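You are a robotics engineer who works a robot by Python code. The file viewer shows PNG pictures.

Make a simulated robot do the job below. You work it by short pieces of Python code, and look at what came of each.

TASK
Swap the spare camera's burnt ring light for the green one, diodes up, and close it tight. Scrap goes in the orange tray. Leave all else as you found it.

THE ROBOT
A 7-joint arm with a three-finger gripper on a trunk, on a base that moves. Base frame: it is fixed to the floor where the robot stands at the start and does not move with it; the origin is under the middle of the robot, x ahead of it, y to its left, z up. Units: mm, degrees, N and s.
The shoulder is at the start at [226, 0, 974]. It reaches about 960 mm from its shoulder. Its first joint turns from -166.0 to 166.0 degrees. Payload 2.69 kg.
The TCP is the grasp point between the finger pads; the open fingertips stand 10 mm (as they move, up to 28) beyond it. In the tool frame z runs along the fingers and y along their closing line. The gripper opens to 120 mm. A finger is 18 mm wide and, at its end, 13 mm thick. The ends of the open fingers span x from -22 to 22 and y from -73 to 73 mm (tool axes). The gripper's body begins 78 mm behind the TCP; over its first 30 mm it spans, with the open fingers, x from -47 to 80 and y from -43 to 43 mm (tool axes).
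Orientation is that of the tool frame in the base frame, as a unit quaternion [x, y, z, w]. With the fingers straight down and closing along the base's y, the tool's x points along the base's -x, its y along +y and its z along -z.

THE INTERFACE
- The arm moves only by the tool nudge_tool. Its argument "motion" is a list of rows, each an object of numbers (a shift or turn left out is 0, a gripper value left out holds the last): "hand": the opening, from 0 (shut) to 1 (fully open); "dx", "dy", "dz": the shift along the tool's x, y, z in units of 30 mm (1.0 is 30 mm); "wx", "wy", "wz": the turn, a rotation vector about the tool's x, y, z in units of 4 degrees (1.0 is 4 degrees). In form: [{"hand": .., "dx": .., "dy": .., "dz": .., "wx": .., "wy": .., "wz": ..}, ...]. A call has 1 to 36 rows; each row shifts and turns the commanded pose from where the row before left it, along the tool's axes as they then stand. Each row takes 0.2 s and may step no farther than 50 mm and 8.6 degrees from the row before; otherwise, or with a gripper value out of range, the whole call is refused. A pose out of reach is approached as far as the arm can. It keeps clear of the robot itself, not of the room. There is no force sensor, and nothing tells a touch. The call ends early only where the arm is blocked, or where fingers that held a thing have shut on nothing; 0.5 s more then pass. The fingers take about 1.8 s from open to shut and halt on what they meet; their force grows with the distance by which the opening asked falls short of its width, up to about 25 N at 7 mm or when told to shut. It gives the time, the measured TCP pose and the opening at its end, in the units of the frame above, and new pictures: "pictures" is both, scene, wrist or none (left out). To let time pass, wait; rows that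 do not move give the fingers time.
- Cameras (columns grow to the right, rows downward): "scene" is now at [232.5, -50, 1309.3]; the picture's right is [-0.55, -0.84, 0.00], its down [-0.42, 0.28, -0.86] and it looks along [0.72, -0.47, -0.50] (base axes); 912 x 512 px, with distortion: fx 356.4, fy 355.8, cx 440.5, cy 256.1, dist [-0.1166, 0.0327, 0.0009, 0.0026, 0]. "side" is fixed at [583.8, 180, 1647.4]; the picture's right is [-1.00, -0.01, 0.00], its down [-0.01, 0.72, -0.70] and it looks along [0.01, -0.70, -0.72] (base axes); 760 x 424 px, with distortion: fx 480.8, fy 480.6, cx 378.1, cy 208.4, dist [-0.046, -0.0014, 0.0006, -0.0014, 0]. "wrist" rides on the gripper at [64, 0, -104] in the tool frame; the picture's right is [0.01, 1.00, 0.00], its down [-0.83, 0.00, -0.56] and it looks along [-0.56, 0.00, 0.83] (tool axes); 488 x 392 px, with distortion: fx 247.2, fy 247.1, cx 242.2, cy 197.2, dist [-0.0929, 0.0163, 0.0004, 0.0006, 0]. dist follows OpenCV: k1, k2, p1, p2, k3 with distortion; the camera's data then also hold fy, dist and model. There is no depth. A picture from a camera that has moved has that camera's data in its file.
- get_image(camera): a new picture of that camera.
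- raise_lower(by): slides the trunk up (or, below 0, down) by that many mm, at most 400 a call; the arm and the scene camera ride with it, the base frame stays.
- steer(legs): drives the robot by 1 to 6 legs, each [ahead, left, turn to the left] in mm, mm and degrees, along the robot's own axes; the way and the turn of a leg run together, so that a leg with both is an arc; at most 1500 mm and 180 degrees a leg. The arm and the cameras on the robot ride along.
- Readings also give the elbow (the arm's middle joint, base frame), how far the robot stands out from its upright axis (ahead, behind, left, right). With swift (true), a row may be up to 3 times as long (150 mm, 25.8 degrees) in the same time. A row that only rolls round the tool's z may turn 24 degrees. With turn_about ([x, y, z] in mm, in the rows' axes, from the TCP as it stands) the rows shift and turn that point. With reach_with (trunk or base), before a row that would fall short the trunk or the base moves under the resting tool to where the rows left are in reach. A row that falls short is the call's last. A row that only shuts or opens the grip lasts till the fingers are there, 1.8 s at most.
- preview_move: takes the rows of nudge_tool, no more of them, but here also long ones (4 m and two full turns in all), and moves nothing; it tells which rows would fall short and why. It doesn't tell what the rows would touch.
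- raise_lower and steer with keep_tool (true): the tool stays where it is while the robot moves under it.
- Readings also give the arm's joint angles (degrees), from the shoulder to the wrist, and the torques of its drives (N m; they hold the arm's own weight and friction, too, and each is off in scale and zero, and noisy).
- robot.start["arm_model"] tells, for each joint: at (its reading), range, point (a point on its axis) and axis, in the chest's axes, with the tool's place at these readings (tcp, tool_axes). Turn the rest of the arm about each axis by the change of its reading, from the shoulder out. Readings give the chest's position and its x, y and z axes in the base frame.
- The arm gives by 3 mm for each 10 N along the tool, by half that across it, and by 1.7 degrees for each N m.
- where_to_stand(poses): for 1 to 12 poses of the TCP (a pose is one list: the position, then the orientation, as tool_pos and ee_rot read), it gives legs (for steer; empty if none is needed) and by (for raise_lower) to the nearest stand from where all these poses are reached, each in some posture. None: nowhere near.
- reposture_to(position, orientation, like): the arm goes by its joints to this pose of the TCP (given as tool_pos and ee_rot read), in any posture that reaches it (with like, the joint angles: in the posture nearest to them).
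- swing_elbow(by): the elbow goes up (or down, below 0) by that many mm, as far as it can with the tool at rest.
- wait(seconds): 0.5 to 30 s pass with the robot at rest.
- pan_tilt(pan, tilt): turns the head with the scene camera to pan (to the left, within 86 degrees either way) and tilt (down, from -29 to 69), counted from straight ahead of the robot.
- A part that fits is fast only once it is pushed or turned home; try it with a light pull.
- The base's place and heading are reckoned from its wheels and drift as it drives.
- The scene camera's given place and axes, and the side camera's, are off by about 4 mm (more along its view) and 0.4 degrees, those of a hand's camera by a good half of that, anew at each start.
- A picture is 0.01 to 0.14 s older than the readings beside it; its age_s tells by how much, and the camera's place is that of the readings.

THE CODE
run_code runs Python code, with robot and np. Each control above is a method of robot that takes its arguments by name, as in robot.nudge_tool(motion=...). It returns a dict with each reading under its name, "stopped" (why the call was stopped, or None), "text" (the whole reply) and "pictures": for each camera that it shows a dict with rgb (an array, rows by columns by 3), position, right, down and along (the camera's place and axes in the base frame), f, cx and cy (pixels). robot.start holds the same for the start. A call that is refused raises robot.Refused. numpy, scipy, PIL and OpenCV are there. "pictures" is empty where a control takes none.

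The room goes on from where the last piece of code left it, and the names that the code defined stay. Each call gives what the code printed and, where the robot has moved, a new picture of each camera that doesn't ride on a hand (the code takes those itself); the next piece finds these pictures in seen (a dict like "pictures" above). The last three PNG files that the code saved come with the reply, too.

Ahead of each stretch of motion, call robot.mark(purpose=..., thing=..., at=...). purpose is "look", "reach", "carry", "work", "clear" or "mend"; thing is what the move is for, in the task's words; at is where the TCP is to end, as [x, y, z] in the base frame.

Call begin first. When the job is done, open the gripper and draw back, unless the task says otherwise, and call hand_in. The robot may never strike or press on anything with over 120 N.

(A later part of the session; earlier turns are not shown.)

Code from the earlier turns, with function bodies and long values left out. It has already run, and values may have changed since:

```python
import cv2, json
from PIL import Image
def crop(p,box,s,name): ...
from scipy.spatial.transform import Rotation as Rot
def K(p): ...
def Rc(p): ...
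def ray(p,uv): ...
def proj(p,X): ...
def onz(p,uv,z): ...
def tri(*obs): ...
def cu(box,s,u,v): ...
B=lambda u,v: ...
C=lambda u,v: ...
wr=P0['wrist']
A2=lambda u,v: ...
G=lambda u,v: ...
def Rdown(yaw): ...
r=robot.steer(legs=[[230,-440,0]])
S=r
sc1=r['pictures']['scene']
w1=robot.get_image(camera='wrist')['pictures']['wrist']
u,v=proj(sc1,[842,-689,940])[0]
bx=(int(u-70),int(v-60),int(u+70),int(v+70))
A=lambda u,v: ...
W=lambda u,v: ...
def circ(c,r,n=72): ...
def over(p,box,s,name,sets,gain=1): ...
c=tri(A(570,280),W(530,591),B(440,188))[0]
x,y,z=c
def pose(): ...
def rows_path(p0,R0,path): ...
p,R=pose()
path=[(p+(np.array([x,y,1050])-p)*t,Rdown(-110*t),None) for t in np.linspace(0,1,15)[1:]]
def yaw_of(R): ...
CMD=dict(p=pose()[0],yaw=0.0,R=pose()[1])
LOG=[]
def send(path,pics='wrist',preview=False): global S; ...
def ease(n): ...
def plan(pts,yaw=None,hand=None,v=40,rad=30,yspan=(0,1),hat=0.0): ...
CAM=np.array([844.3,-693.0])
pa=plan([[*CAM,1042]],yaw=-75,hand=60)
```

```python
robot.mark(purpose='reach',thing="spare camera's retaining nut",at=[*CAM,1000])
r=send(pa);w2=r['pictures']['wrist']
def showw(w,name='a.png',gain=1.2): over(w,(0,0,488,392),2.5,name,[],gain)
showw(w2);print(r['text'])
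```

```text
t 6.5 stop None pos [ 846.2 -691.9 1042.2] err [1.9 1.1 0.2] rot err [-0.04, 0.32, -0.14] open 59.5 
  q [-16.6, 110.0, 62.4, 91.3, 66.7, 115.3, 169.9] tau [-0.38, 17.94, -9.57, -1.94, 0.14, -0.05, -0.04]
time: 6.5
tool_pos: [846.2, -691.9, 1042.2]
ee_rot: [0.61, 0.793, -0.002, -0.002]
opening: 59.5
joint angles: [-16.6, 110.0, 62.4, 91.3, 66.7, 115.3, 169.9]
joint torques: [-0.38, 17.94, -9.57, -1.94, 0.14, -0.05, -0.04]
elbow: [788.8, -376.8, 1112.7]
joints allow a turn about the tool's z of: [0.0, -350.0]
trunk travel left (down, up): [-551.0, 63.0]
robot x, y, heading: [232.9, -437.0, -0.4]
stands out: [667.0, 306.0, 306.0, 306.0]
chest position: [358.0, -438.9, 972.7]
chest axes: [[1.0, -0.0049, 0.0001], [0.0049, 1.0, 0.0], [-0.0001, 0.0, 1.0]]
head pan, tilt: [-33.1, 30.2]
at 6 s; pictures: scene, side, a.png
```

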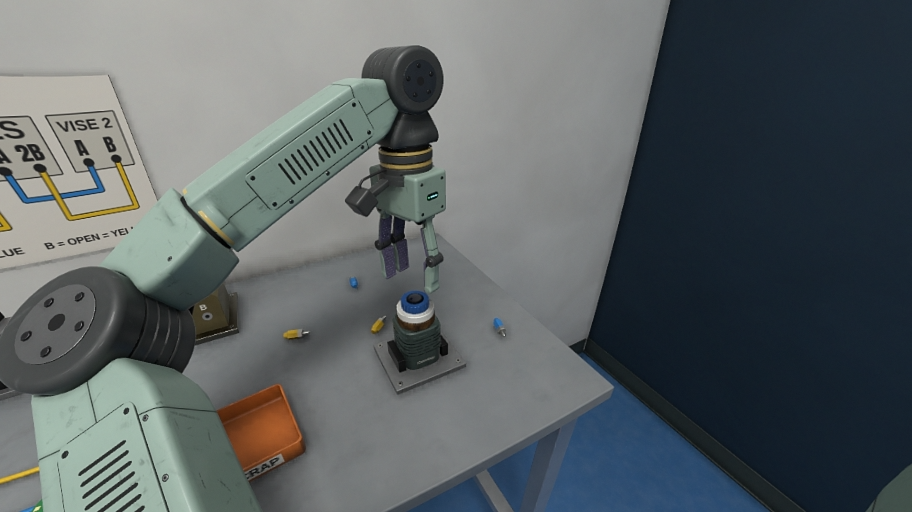

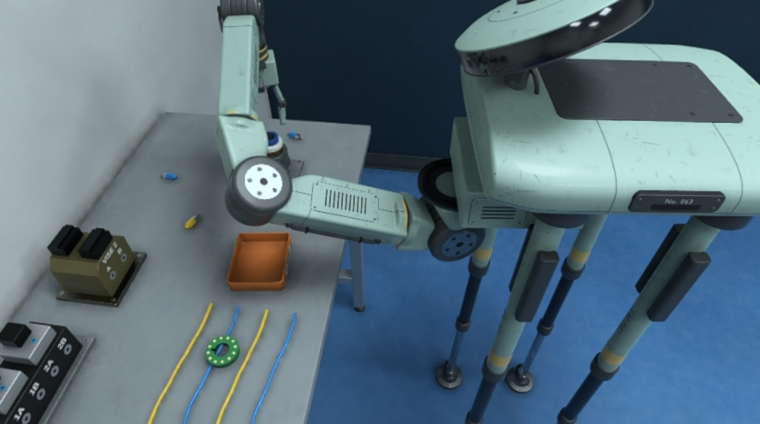

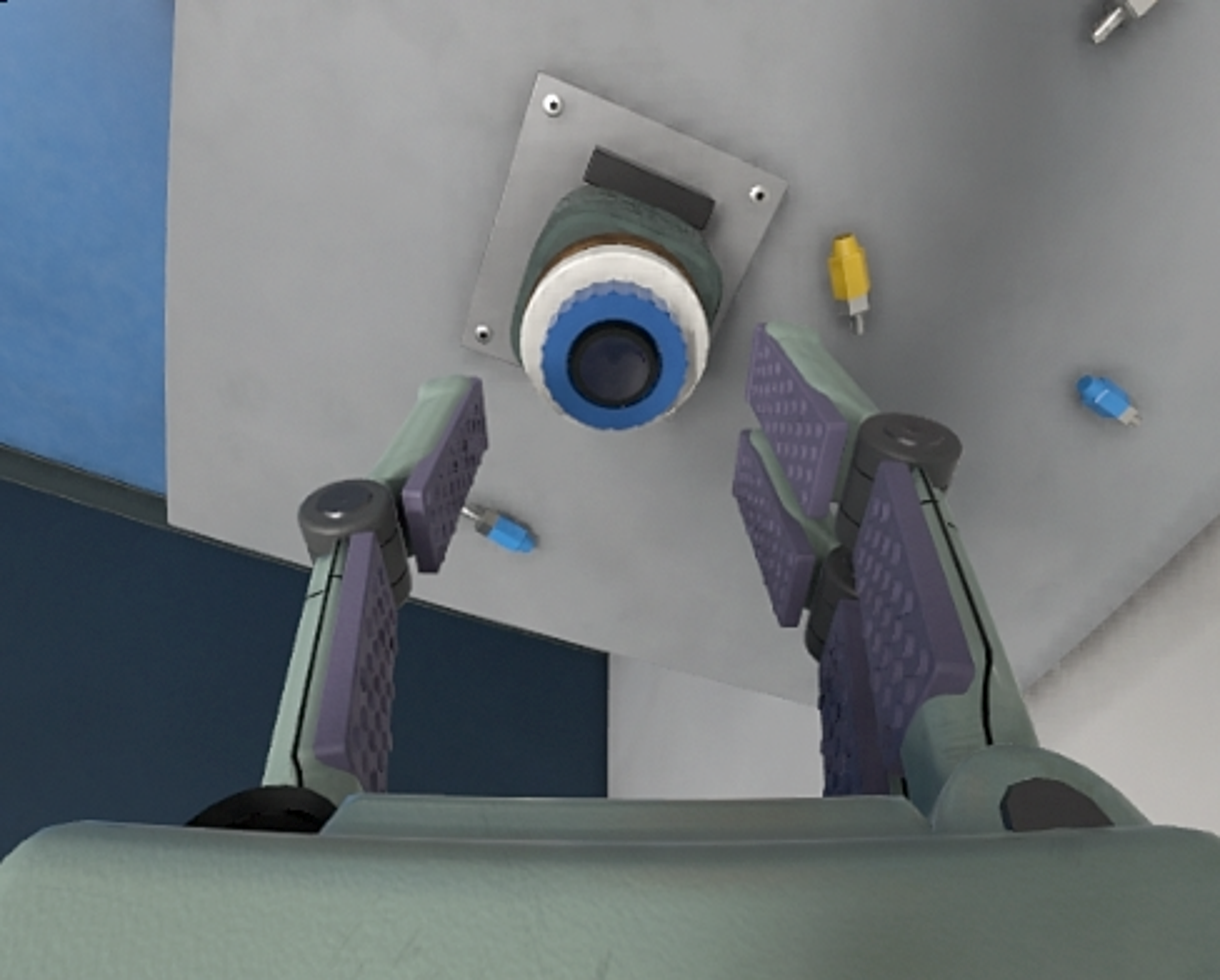

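```python
sc2=seen['scene']
def toolcam(w,r):
    p=np.array(r['tool_pos']);R=Rot.from_quat(r['ee_rot']).inv()
    return dict(w,position=R.apply(w['position']-p),right=R.apply(w['right']),down=R.apply(w['down']),along=R.apply(w['along']))
wt=toolcam(w2,S);print({k:wt[k].round(4).tolist() for k in ['position','right','down','along']})
W2=lambda u,v:cu((0,0),2.5,u,v)
def ony(p,uv,y):
    o,d=ray(p,uv);return o+d*(y-o[1])/d[1]
def onx(p,uv,x):
    o,d=ray(p,uv);return o+d*(x-o[0])/d[0]
for uv,y,x in [((481,377),-29.75,9),((487,440),-29.75,-9),((757,325),29.75,22),((746,395),29.75,4),((741,432),29.75,-4),((732,490),29.75,-22)]:
    print(ony(wt,W2(*uv),y),onx(wt,W2(*uv),x))
print('lens',tri((w2,W2(613,366)),A(570,280)),tri((w2,W2(613,366)),W(530,591)))
print('screw',tri((w2,W2(553,104)),A(447,964)),tri((w2,W2(553,104)),W(581,468)))
print('screw',tri((w2,W2(483,334)),A(913,778)),tri((w2,W2(483,334)),W(479,460)))
print('screw',tri((w2,W2(758,193)),A(289,660)))
over(w2,(195,85,300,185),10,'a.png',[circ([*CAM,986],12.5),circ([*CAM,986],21.5),circ([*CAM,974],29)],1.3)
over(sc2,(360,230,470,350),9,'b.png',[],1.3)
```

```text
{'position': [65.5928, -0.6785, -103.5499], 'right': [0.004, 1.0, -0.002], 'down': [-0.8312, 0.0023, -0.556], 'along': [-0.556, 0.004, 0.8312]}
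[  7.9 -29.8  32.2] [  9.  -29.2  29.6]
[ -8.4 -29.8  31. ] [ -9.  -30.   32.1]
[26.1 29.8 16.2] [22.  32.9 28.5]
[10.2 29.8 17.5] [ 4.  33.1 31. ]
[ 1.2 29.8 17.5] [-4.  32.2 27.3]
[-14.8  29.8  18.4] [-22.   32.5  29.3]
lens (array([ 847.2, -692.8,  984.7]), array([1.6, 1.6])) (array([ 847.8, -692.2,  982.5]), array([0.2, 0.2]))
screw (array([ 808.3, -637.6,  867.6]), array([1.2, 1.2])) (array([ 808.5, -635.5,  868.2]), array([1., 1.]))
screw (array([ 797.5, -739.2,  868.2]), array([2.4, 2.4])) (array([ 797.9, -737.1,  867.1]), array([0.1, 0.1]))
screw (array([ 897.3, -646.8,  870.6]), array([1.1, 1.1]))
at 6 s; pictures: a.png, b.png
```

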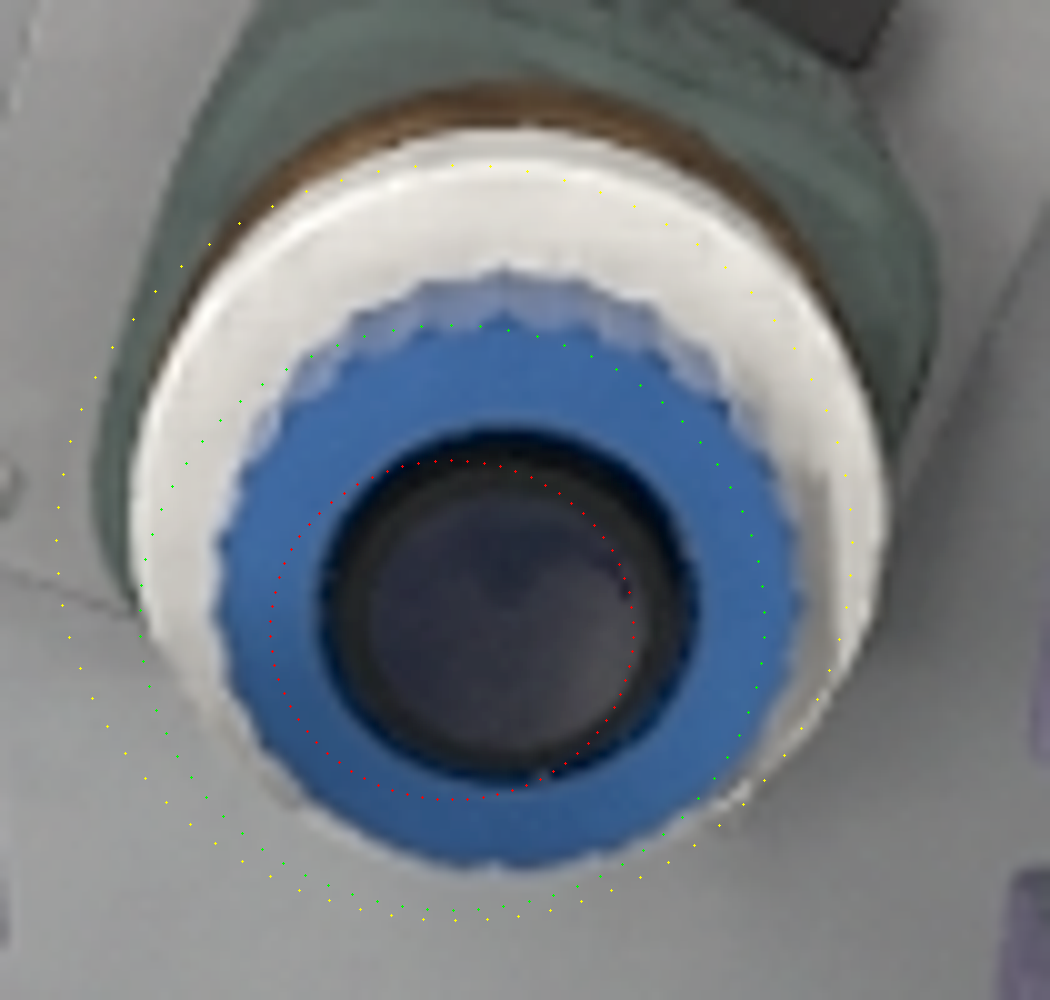

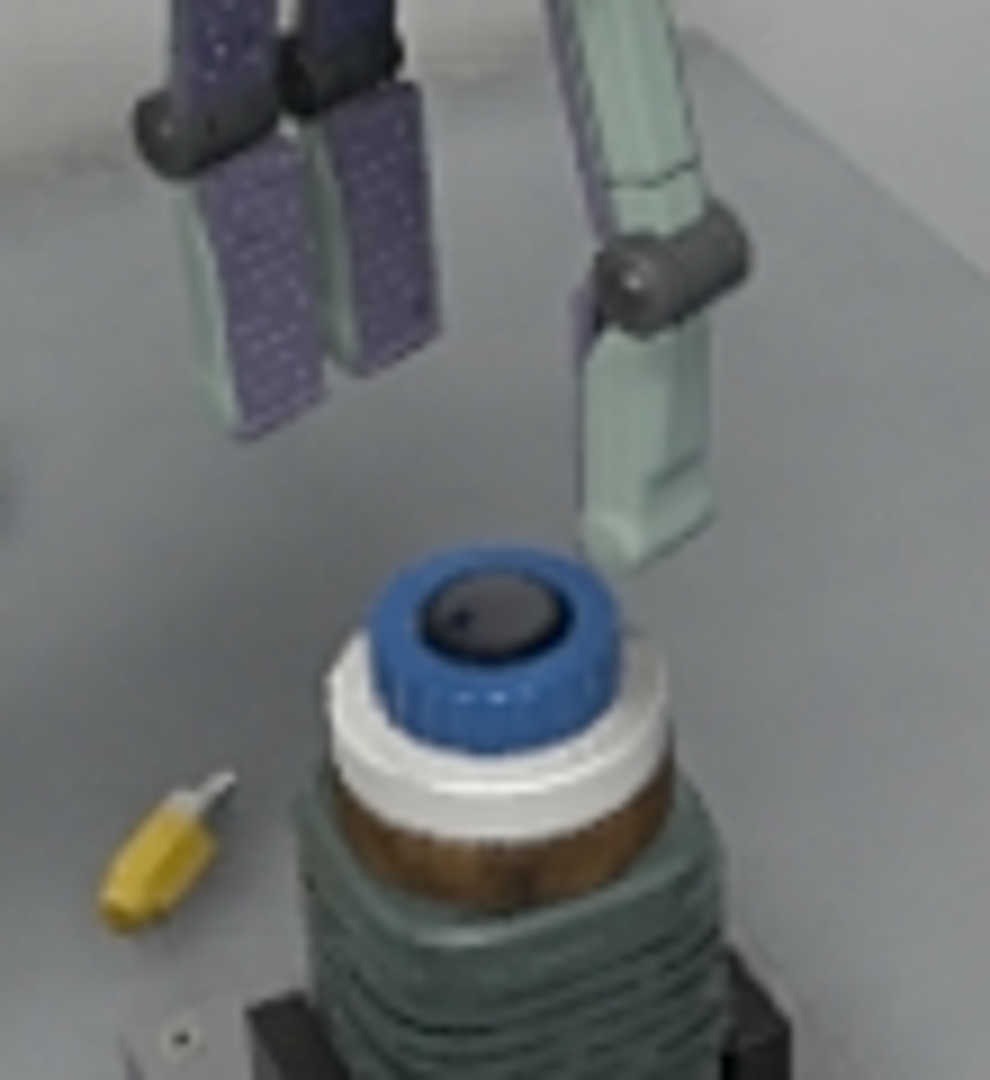

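```python
def avg(cam,n=4):
    ps=[robot.get_image(camera=cam)['pictures'][cam] for _ in range(n)]
    p=dict(ps[-1]);p['rgb']=np.mean([q['rgb'] for q in ps],0).round().astype(np.uint8)
    return p
w2b=avg('wrist');print(w2b['position'],w2['position'])
for w,r_ in [(wr,robot.start),(w2,S)]:
    t=toolcam(w,r_);print({k:t[k].round(4).tolist() for k in ['position','right','along']})
over(w2b,(155,135,215,235),10,'a.png',[],1.3)
over(w2b,(280,118,350,218),10,'b.png',[],1.3)
over(w2b,(175,20,325,150),7,'c.png',[],1.0)
```

```text
[ 829.3 -628.6 1145.8] [ 829.3 -628.6 1145.8]
{'position': [64.9059, -0.7296, -103.5704], 'right': [0.0065, 1.0, 0.0002], 'along': [-0.5591, 0.0035, 0.8292]}
{'position': [65.5928, -0.6785, -103.5499], 'right': [0.004, 1.0, -0.002], 'along': [-0.556, 0.004, 0.8312]}
at 6 s; pictures: a.png, b.png, c.png
```

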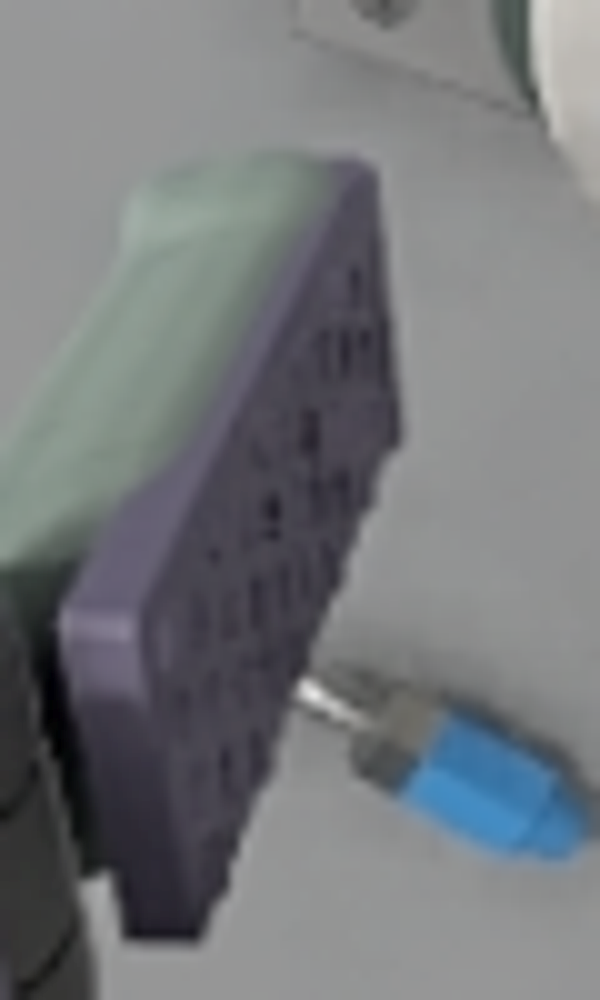

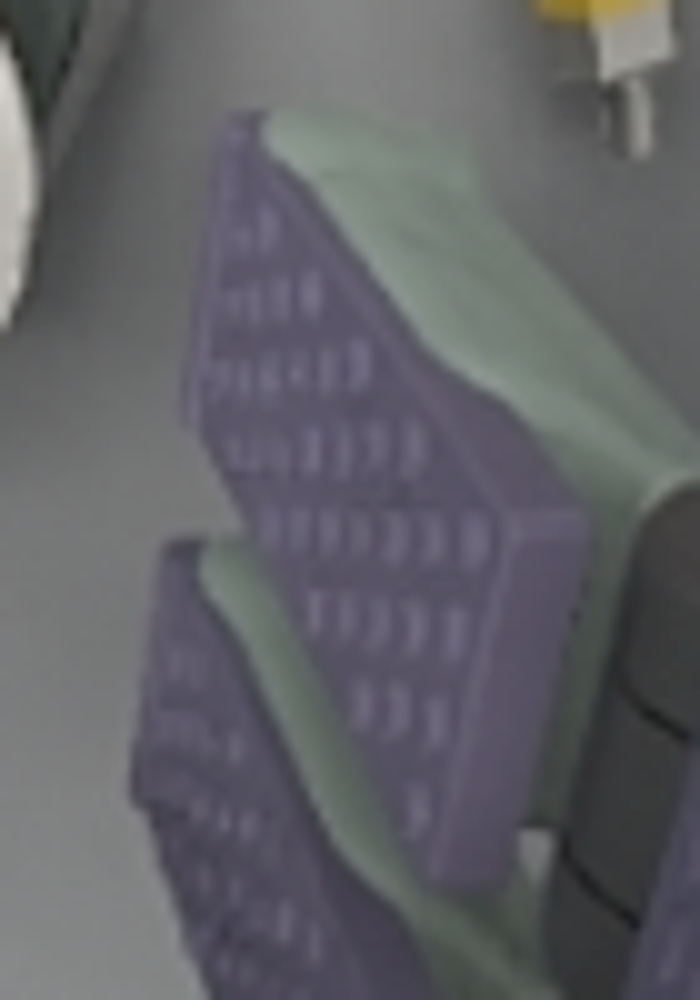

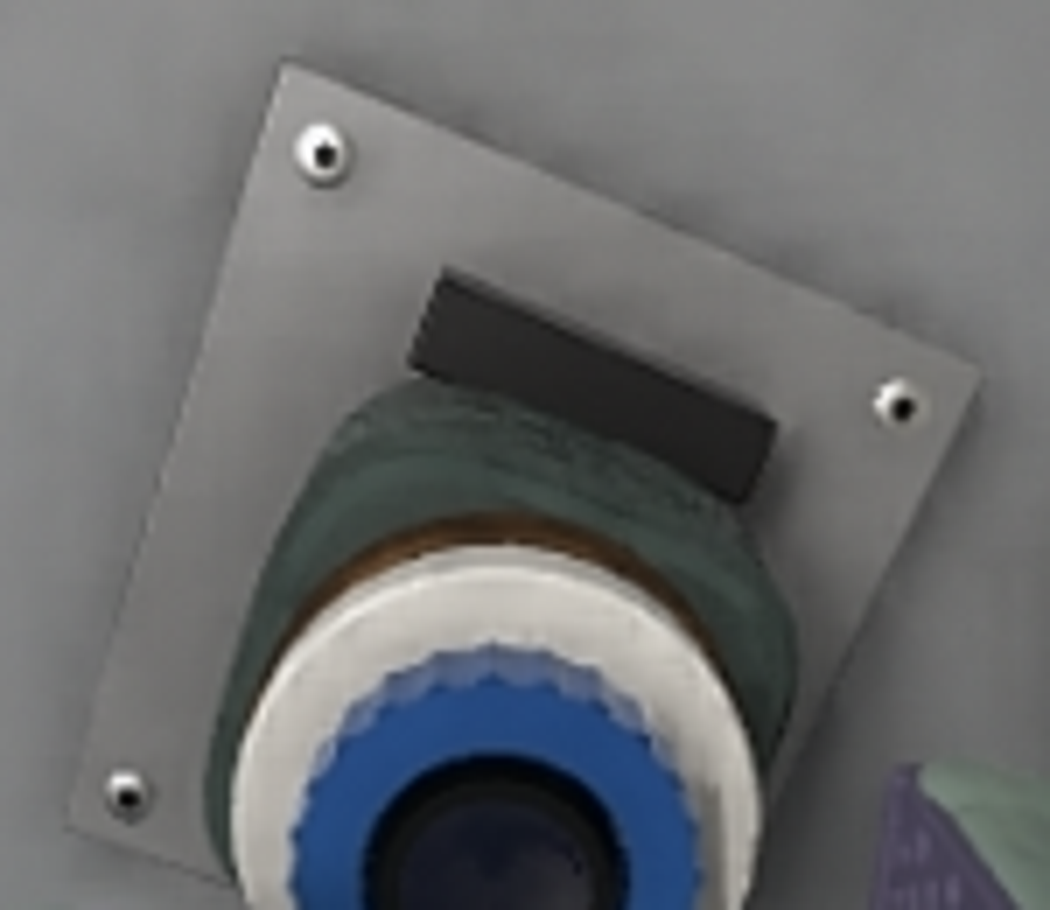

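```python
from scipy.optimize import least_squares
M0p=np.array([64.45,-0.45,-103.6]);_r=np.array([0.0055,1,-0.0005]);_a=np.array([-0.5575,0.0035,0.830])
M0R=Rc(dict(right=_r,down=np.cross(_a,_r),along=_a))
def tool_of(w):
    Rt=Rc(w).T@M0R; return np.array(w['position'])-Rt@M0p,Rt
def mk(p,pos,R): return dict(p,position=pos,right=R[0],down=R[1],along=R[2])
def wtool(c): return mk(w2,M0p+c[:3],Rot.from_rotvec(c[3:6],degrees=True).as_matrix()@M0R)
def wcor(w,c,e=np.zeros(6)):
    p,Rt=tool_of(w);t=wtool(c);p=p+e[:3];Rt=Rot.from_rotvec(e[3:],degrees=True).as_matrix()@Rt
    return mk(w,p+Rt@t['position'],Rc(t)@Rt.T)
def scor(s,c): return mk(s,s['position']+c[:3],Rot.from_rotvec(c[3:6],degrees=True).as_matrix()@Rc(s))
La=lambda u,v:cu((155,135),10,u,v);Lb=lambda u,v:cu((280,118),10,u,v);Lc=lambda u,v:cu((175,20),7,u,v);Ls=lambda u,v:cu((360,230),9,u,v)
fw=[La(374,157),La(404,440),Lb(226,112),Lb(183,420),Lb(165,540),Lb(129,800),La(137,622),La(200,942),Lb(510,518),Lb(428,886)]
fs=[Ls(240,441),Ls(326,397),Ls(360,378),Ls(441,335)]
o_w2=[Lc(324,155),Lc(127,797),Lc(902,408),cu((195,85),10,509,607)]
o_w1=[W(581,468.5)[1],W(479,461)[1],None,W(530,590.5)[1]]
o_s=[A(449,962)[1],A(913,778)[1],A(289,660)[1],A(569,284)[1]]
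def fingers(zt,h,hw,o,zb):
    return np.array([[hw,-h,zt],[-hw,-h,zt],[o+hw,h,zt],[o-hw,h,zt],[-o+hw,h,zt],[-o-hw,h,zt],[hw,-h,zb],[-hw,-h,zb],[o+hw,h,zb],[o-hw,h,zb]])
def res(x):
    cw,cs_,f,L,e1,e2=x[:6],x[6:12],x[12:17],x[17:29].reshape(4,3),x[29:35],x[35:41]
    F=fingers(*f);p,Rt=tool_of(w2)
    o=[(proj(wtool(cw),F)-fw).ravel()/0.5,(proj(scor(sc2,cs_),F[2:6]@Rt.T+p+e2[:3])-fs).ravel()/0.5,
       (proj(wcor(w2,cw,e2),L)-o_w2).ravel()/0.3,(proj(scor(sc2,cs_),L)-o_s).ravel()/0.3,
       (proj(wcor(w1,cw,e1),L[[0,1,3]])-[o_w1[i] for i in (0,1,3)]).ravel()/0.5,
       cw/[2,2,2,.25,.25,.25],cs_/[4,4,4,.4,.4,.4],[(f[1]-30.1)/0.4,(f[2]-8.7)/.5,(f[3]-13)/.4],e1/[.5,.5,.5,.1,.1,.1],e2/[.5,.5,.5,.1,.1,.1],[(L[0,2]-L[1,2])/.1,(L[0,2]-L[2,2])/.1],((L[1]+L[2])/2-L[3])[:2]/0.5]
    return np.concatenate(o)
x0=np.r_[np.zeros(12),26,30,9,13,-12,808,-637,870,797,-739,870,897,-646,870,847,-693,984,np.zeros(12)]
s=least_squares(res,x0);x=s.x;sd_=np.sqrt(np.diag(np.linalg.inv(s.jac.T@s.jac)))
np.set_printoptions(precision=2)
print(s.cost,'\ncw',x[:6],'\ncs',x[6:12],'\nf',x[12:17],sd_[12:17],'\nL',x[17:29].reshape(4,3),sd_[26:29],x[29:]);print(s.fun)
print(tool_of(w2)[0],tool_of(w1)[0])
CW,CS=x[:6],x[6:12]
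```

```text
52.65230454320282 
cw [-1.35 -1.6  -0.44 -0.43 -0.04  0.36] 
cs [ 0.96 -1.91 -1.86  0.26  0.08 -0.51] 
f [ 25.89  30.81   8.78  13.2  -22.05] [2.17 0.26 0.11 0.16 1.99] 
L [[ 806.18 -636.87  867.38]
 [ 795.6  -737.75  867.37]
 [ 896.89 -646.42  867.38]
 [ 846.3  -692.4   981.13]] [0.59 0.6  2.28] [ 0.09 -0.03  0.09 -0.01 -0.03 -0.01 -0.1   0.06 -0.06 -0.08  0.   -0.01]
[-2.57 -0.5  -2.81 -2.47  1.83 -0.55  2.02 -2.41  1.69  0.87  1.62 -1.64
  2.37 -0.02  1.97  2.61 -2.16 -0.69 -2.94  2.08  1.35 -0.29  0.03 -0.4
  1.16 -0.99 -0.07 -0.75  0.24 -0.54 -0.5   1.06  0.23  0.22 -0.33  0.44
  0.52  0.04 -1.13  0.12  0.3   0.44 -1.2   0.93 -1.21  0.24  0.47 -0.55
  0.52  0.71 -0.67 -0.8  -0.22 -1.74 -0.17  1.44  0.24 -0.48 -0.46  0.65
  0.19 -1.27  1.78  0.17  0.49  0.17 -0.07  0.18 -0.13 -0.3  -0.12 -0.2
  0.13 -0.12 -0.76  0.03 -0.07  0.07 -0.04 -0.12  0.63]
[ 845.7  -690.65 1042.03] [ 535.18 -731.4  1135.69]
at 6 s; pictures: none, as the robot has not moved
```

```python
r=send(plan([[CAM[0]+0.5,CAM[1]-1.8,1000.5]],v=16));w3=r['pictures']['wrist'];showw(w3)
print(tool_of(w3)[0])
sc3=avg('scene');over(sc3,(360,250,470,350),10,'b.png',[],1.3)
```

```text
t 7.6 stop None pos [ 843.1 -694.6 1001.8] err [-1.7  0.2  1.3] rot err [0.14, 0.18, -0.05] open 59.5 
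  q [-17.6, 106.5, 64.7, 96.6, 69.0, 112.1, 168.0] tau [0.0, 17.21, -9.35, -2.02, 0.11, -0.07, 0.09]
[ 843.93 -695.59 1000.56]
at 8 s; pictures: scene, side, a.png, b.png
```

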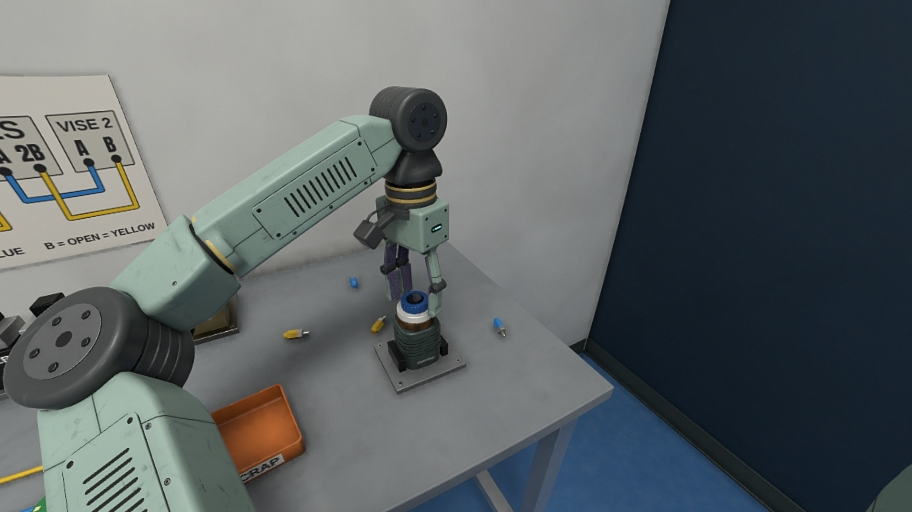

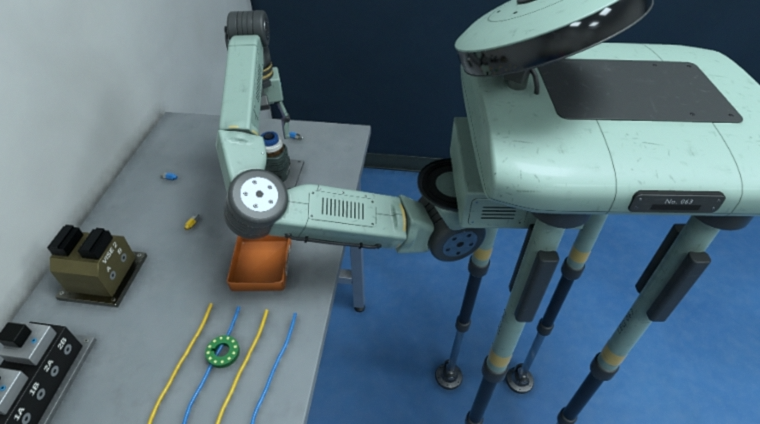

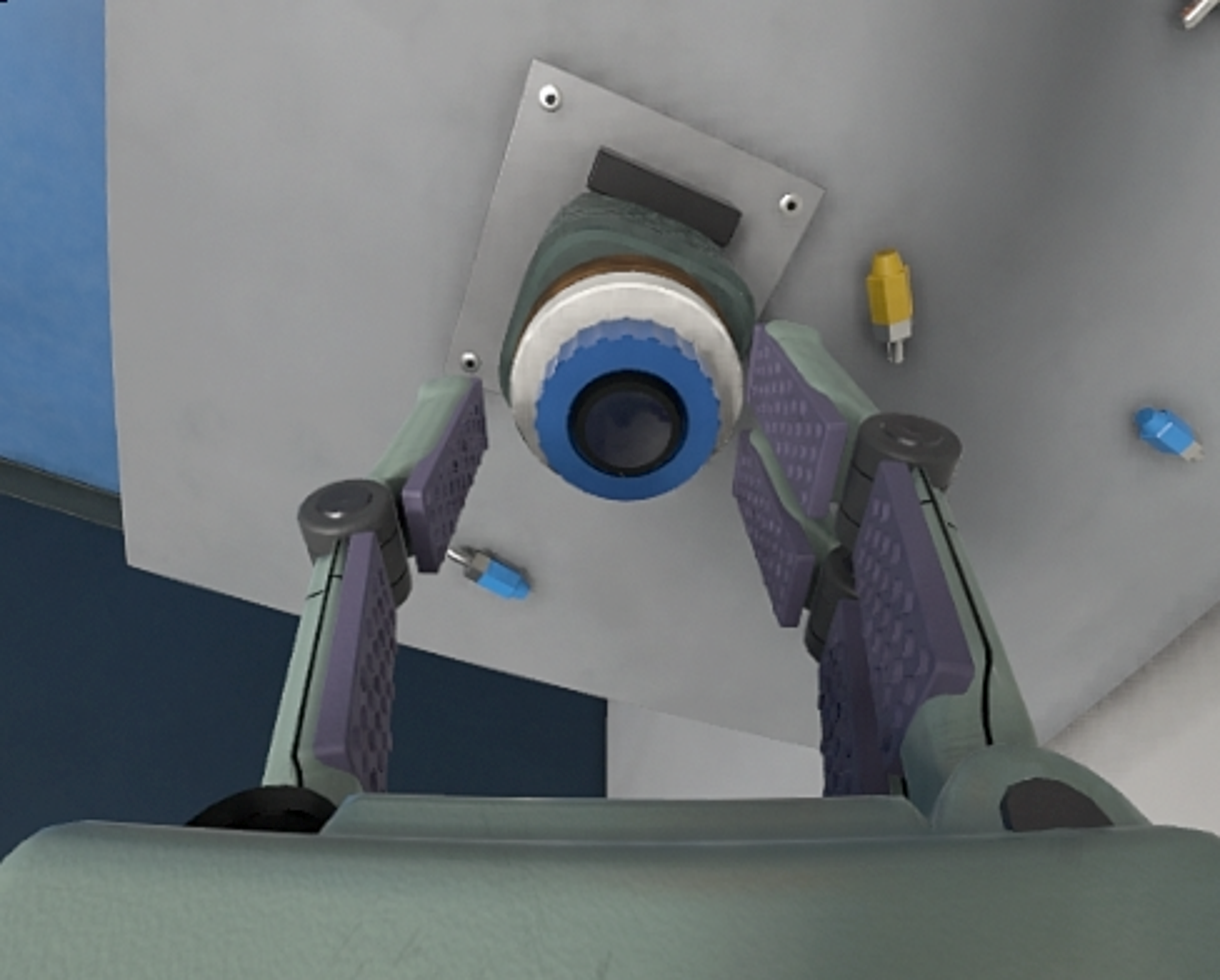

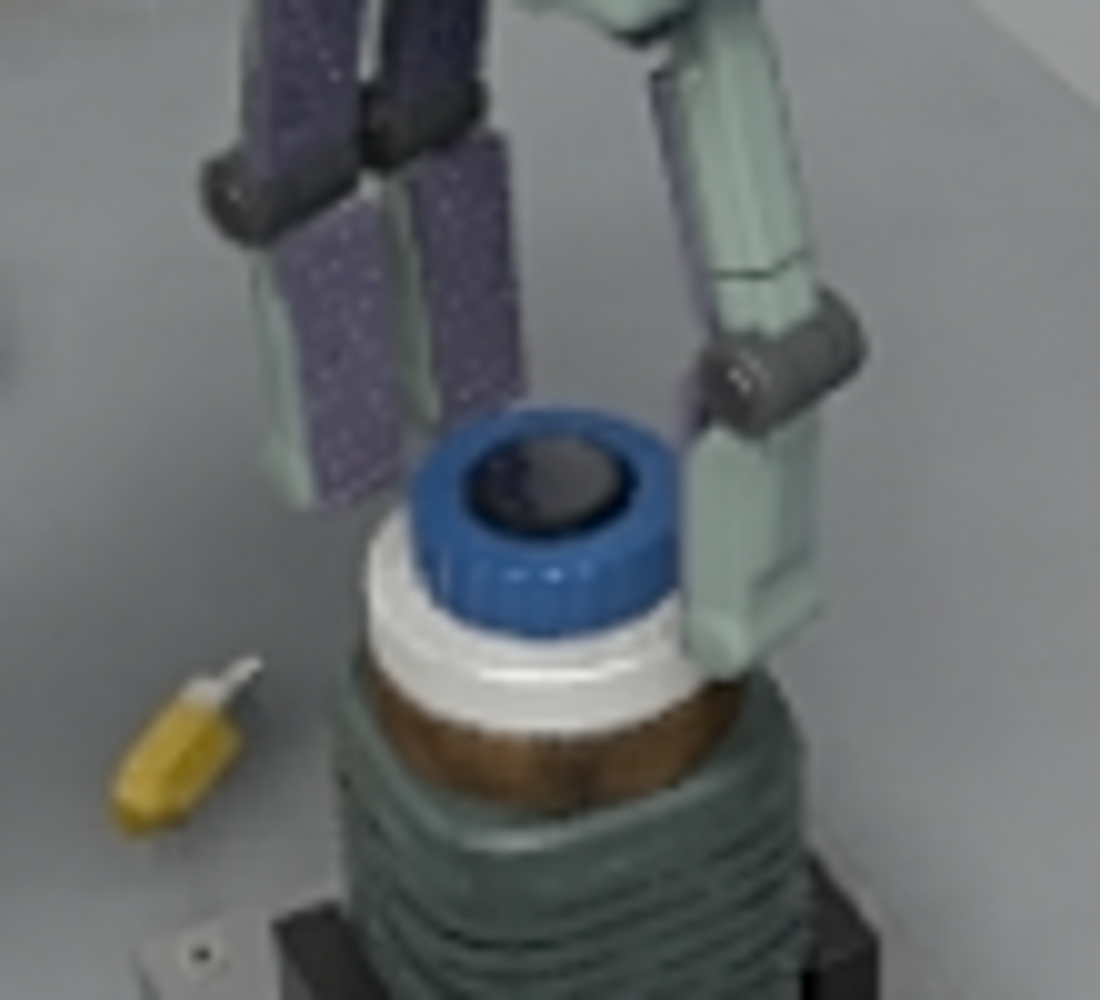

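```python
from scipy.ndimage import map_coordinates, gaussian_filter
def sample(img,uv): return np.stack([map_coordinates(img[...,k],[uv[:,1],uv[:,0]],order=3,mode='nearest') for k in range(3)],-1)
def edges(cam,img,c,r,win=2.0,wts=(1/3,1/3,1/3),sign=1,angs=None):
    angs=np.arange(0,360,5) if angs is None else np.array(angs);t=np.radians(angs)
    rr=np.linspace(r-win,r+win,41)
    X=np.stack([c[0]+np.outer(np.cos(t),rr),c[1]+np.outer(np.sin(t),rr),np.full((len(t),41),c[2])],-1)
    uv=proj(cam,X.reshape(-1,3));v=(sample(img.astype(float),uv)@np.array(wts)).reshape(len(t),41)
    g=gaussian_filter(np.gradient(v,axis=1),(0,2));g=np.abs(g) if sign==0 else sign*g
    i=g.argmax(1);ok=(i>0)&(i<40)
    return uv.reshape(len(t),41,2)[np.arange(len(t)),i][ok]
def fitc(cam,uv,z):
    X=np.array([onz(cam,q,z) for q in uv])[:,:2]
    f=lambda a:np.linalg.norm(X-a[:2],axis=1)-a[2]
    a0=np.linalg.lstsq(np.c_[2*X,np.ones(len(X))],(X**2).sum(1),rcond=None)[0]
    s=least_squares(f,[a0[0],a0[1],np.sqrt(a0[2]+a0[0]**2+a0[1]**2)],loss='cauchy',f_scale=0.2)
    return s.x,np.median(np.abs(s.fun))
def findc(cam,img,c,r,**k):
    c=np.array(c,float)
    for it in range(3):
        uv=edges(cam,img,c,r,**k);a,e=fitc(cam,uv,c[2]);c[:2]=a[:2];r=a[2]
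    return c,r,e,uv
c2,c3=wcor(w2,CW),wcor(w3,CW)
for z in (978,981,984):
    a=findc(c2,w2b['rgb'],onz(c2,o_w2[3],z),13,wts=(0,0,1));b=findc(c3,w3['rgb'],onz(c3,W2(627,422),z),13,wts=(0,0,1))
    print(a[:3],b[:3])
over(w3,(170,15,340,165),7,'a.png',[],1)
WT=wtool(CW)
b=findc(WT,w3['rgb'],onz(WT,W2(627,422),19.5),13,wts=(0,0,1));print(b[:3]);c=b[0]
over(dict(WT,rgb=w3['rgb']),(185,90,315,210),9,'b.png',[circ(c,b[1]),circ(c,21),circ(c+[0,0,12],21),circ(c+[0,0,12],29),circ(c+[0,0,24],29),circ(c+[0,0,36],29)],1.2)
```

```text
(array([ 846.81, -693.99,  978.  ]), np.float64(13.805857262790715), np.float64(0.09639444777000339)) (array([ 847.37, -696.46,  978.  ]), np.float64(13.905292950124867), np.float64(0.009296227337610041))
(array([ 846.48, -692.86,  981.  ]), np.float64(13.559407408364265), np.float64(0.09714675580752363)) (array([ 846.87, -695.02,  981.  ]), np.float64(13.57941979936472), np.float64(0.012362585260618175))
(array([ 846.14, -691.72,  984.  ]), np.float64(13.314815570028482), np.float64(0.09924721582128981)) (array([ 846.37, -693.58,  984.  ]), np.float64(13.252640233706279), np.float64(0.011870993177171663))
(array([-0.24,  3.06, 19.5 ]), np.float64(13.586062928969024), np.float64(0.005835777768145256))
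at 8 s; pictures: a.png, b.png
```

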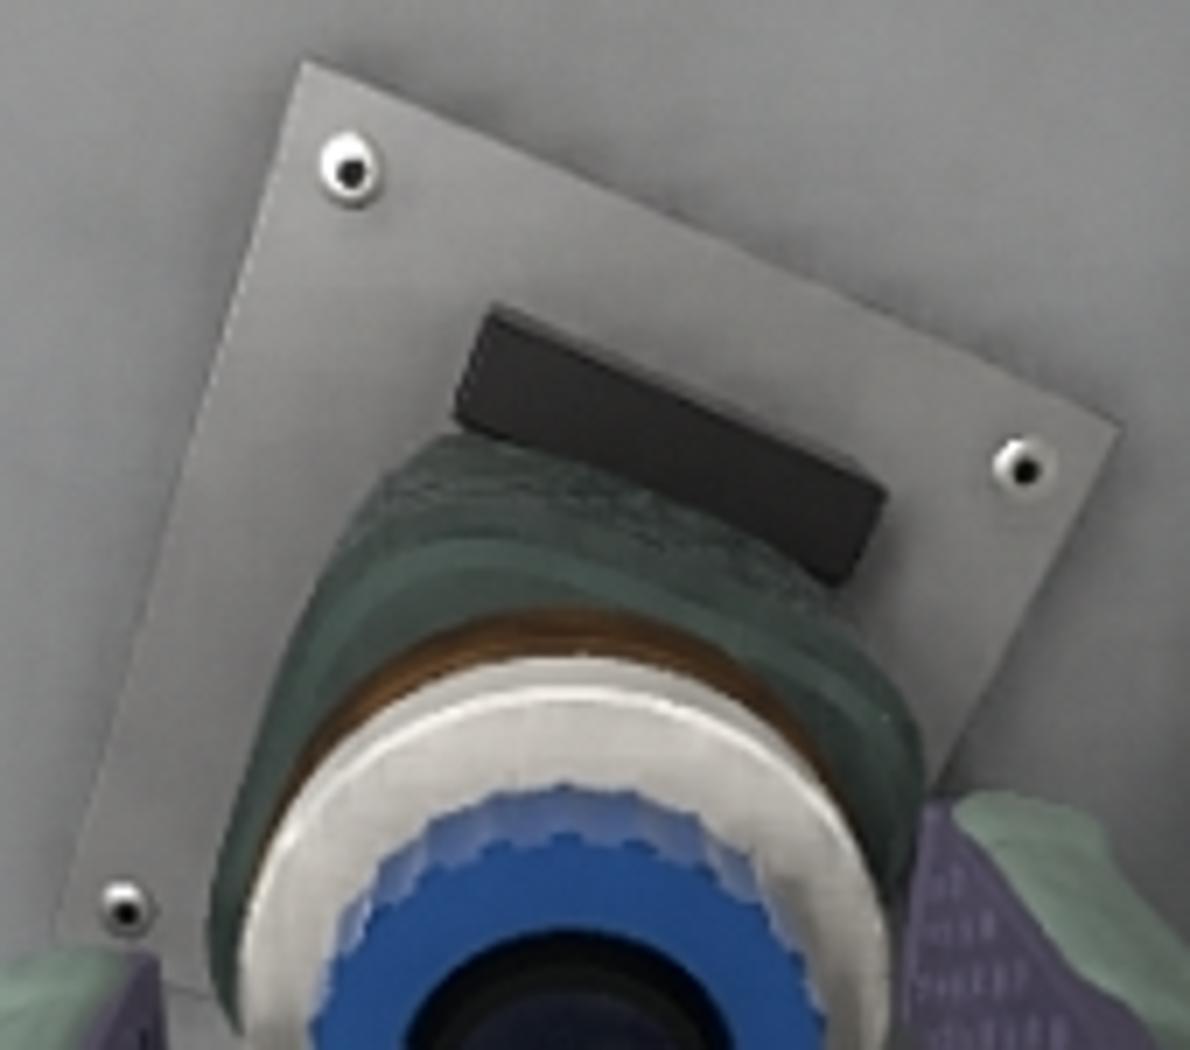

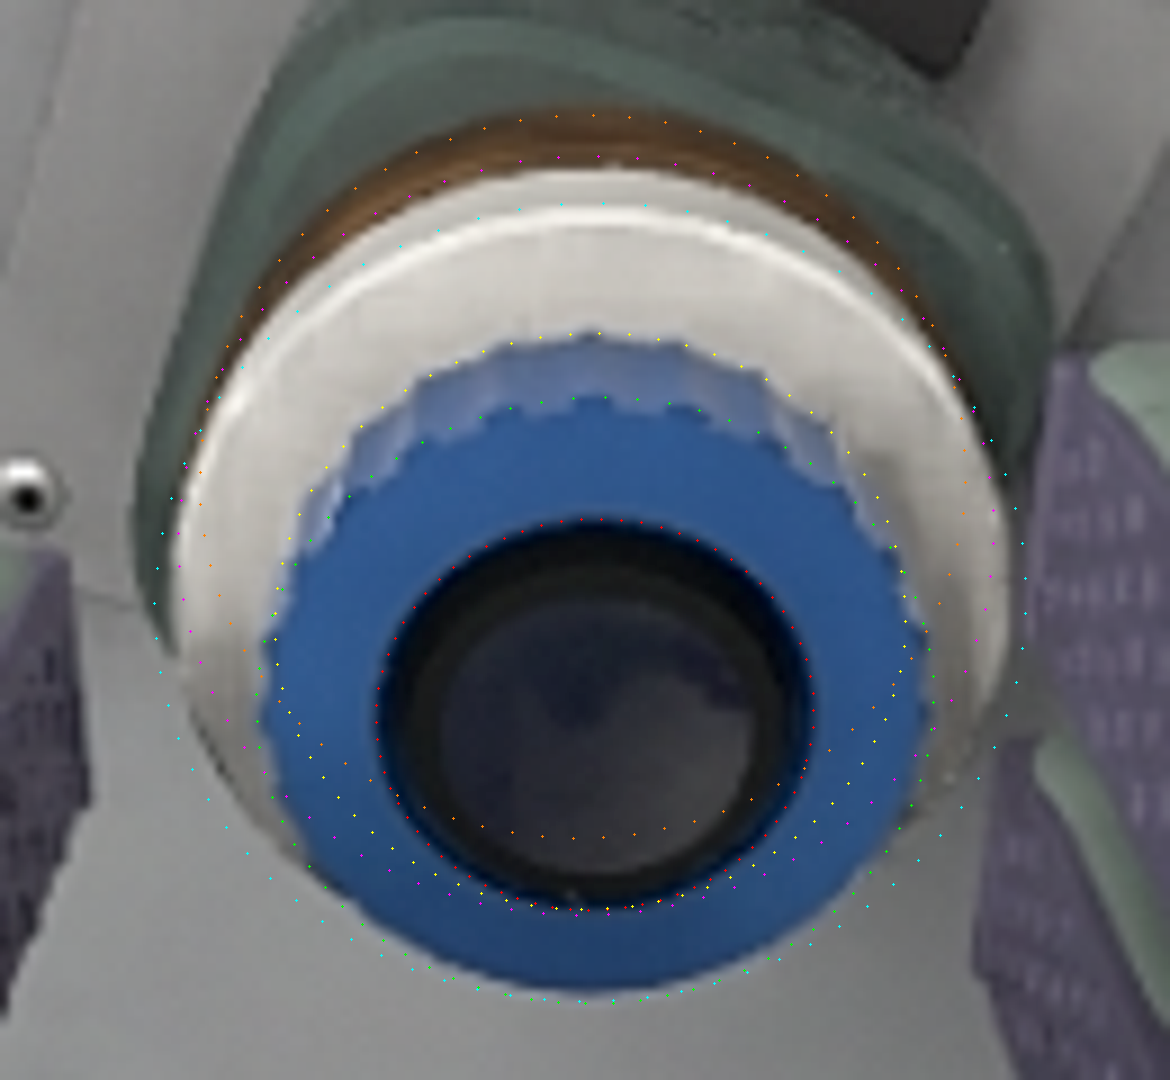

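```python
g=np.array([847.2,-694.2,1000.0])
r=send([(g,-75,50),(g,-75,0)]);w4=r['pictures']['wrist'];showw(w4,'a.png')
print(findc(WT,w4['rgb'],[0,0,19],13.5,wts=(0,0,1))[:3],tool_of(w4)[0])
def roll(to,step=20,hand=None):
    d=to-CMD['yaw']
    for n in range(1,60):
        s=ease(n)
        if np.abs(np.diff(np.r_[0,s])*d).max()<=step:break
    return [(CMD['p'].copy(),CMD['yaw']+d*k,hand) for k in s]
if 36<r['opening']<44:
    robot.mark(purpose='work',thing="spare camera's retaining nut",at=g.tolist())
    r=send(roll(15,15));w5=r['pictures']['wrist'];showw(w5,'b.png')
    print(findc(WT,w5['rgb'],[0,0,19],13.5,wts=(0,0,1))[:3],tool_of(w5)[0])
    over(avg('scene'),(360,250,470,350),10,'c.png',[],1.3)
```

```text
t 8.9 stop None pos [ 845.7 -692.6  999.9] err [-1.5  1.6 -0.1] rot err [0.14, 0.18, 0.11] open 39.1 
  q [-17.8, 106.4, 64.8, 96.3, 69.2, 112.1, 168.4] tau [-0.14, 18.68, -10.6, -2.84, 0.34, -0.03, 0.11]
(array([-1.16, -0.05, 19.  ]), np.float64(13.69735121311849), np.float64(0.09331024015384948)) [ 844.69 -692.64  999.44]
t 10.9 stop None pos [ 846.  -692.2 1000.3] err [-1.2  2.   0.3] rot err [-0.04, 0.34, -0.41] open 38.9 
  q [-22.2, 116.5, 73.0, 96.5, 60.9, 102.0, 83.6] tau [0.15, 17.75, -10.12, -5.27, 0.71, -0.57, 0.0]
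(array([-0.93, -0.  , 19.  ]), np.float64(13.68619142678945), np.float64(0.012902332714915588)) [ 846.39 -692.84 1000.11]
at 11 s; pictures: scene, side, a.png, b.png, c.png
```

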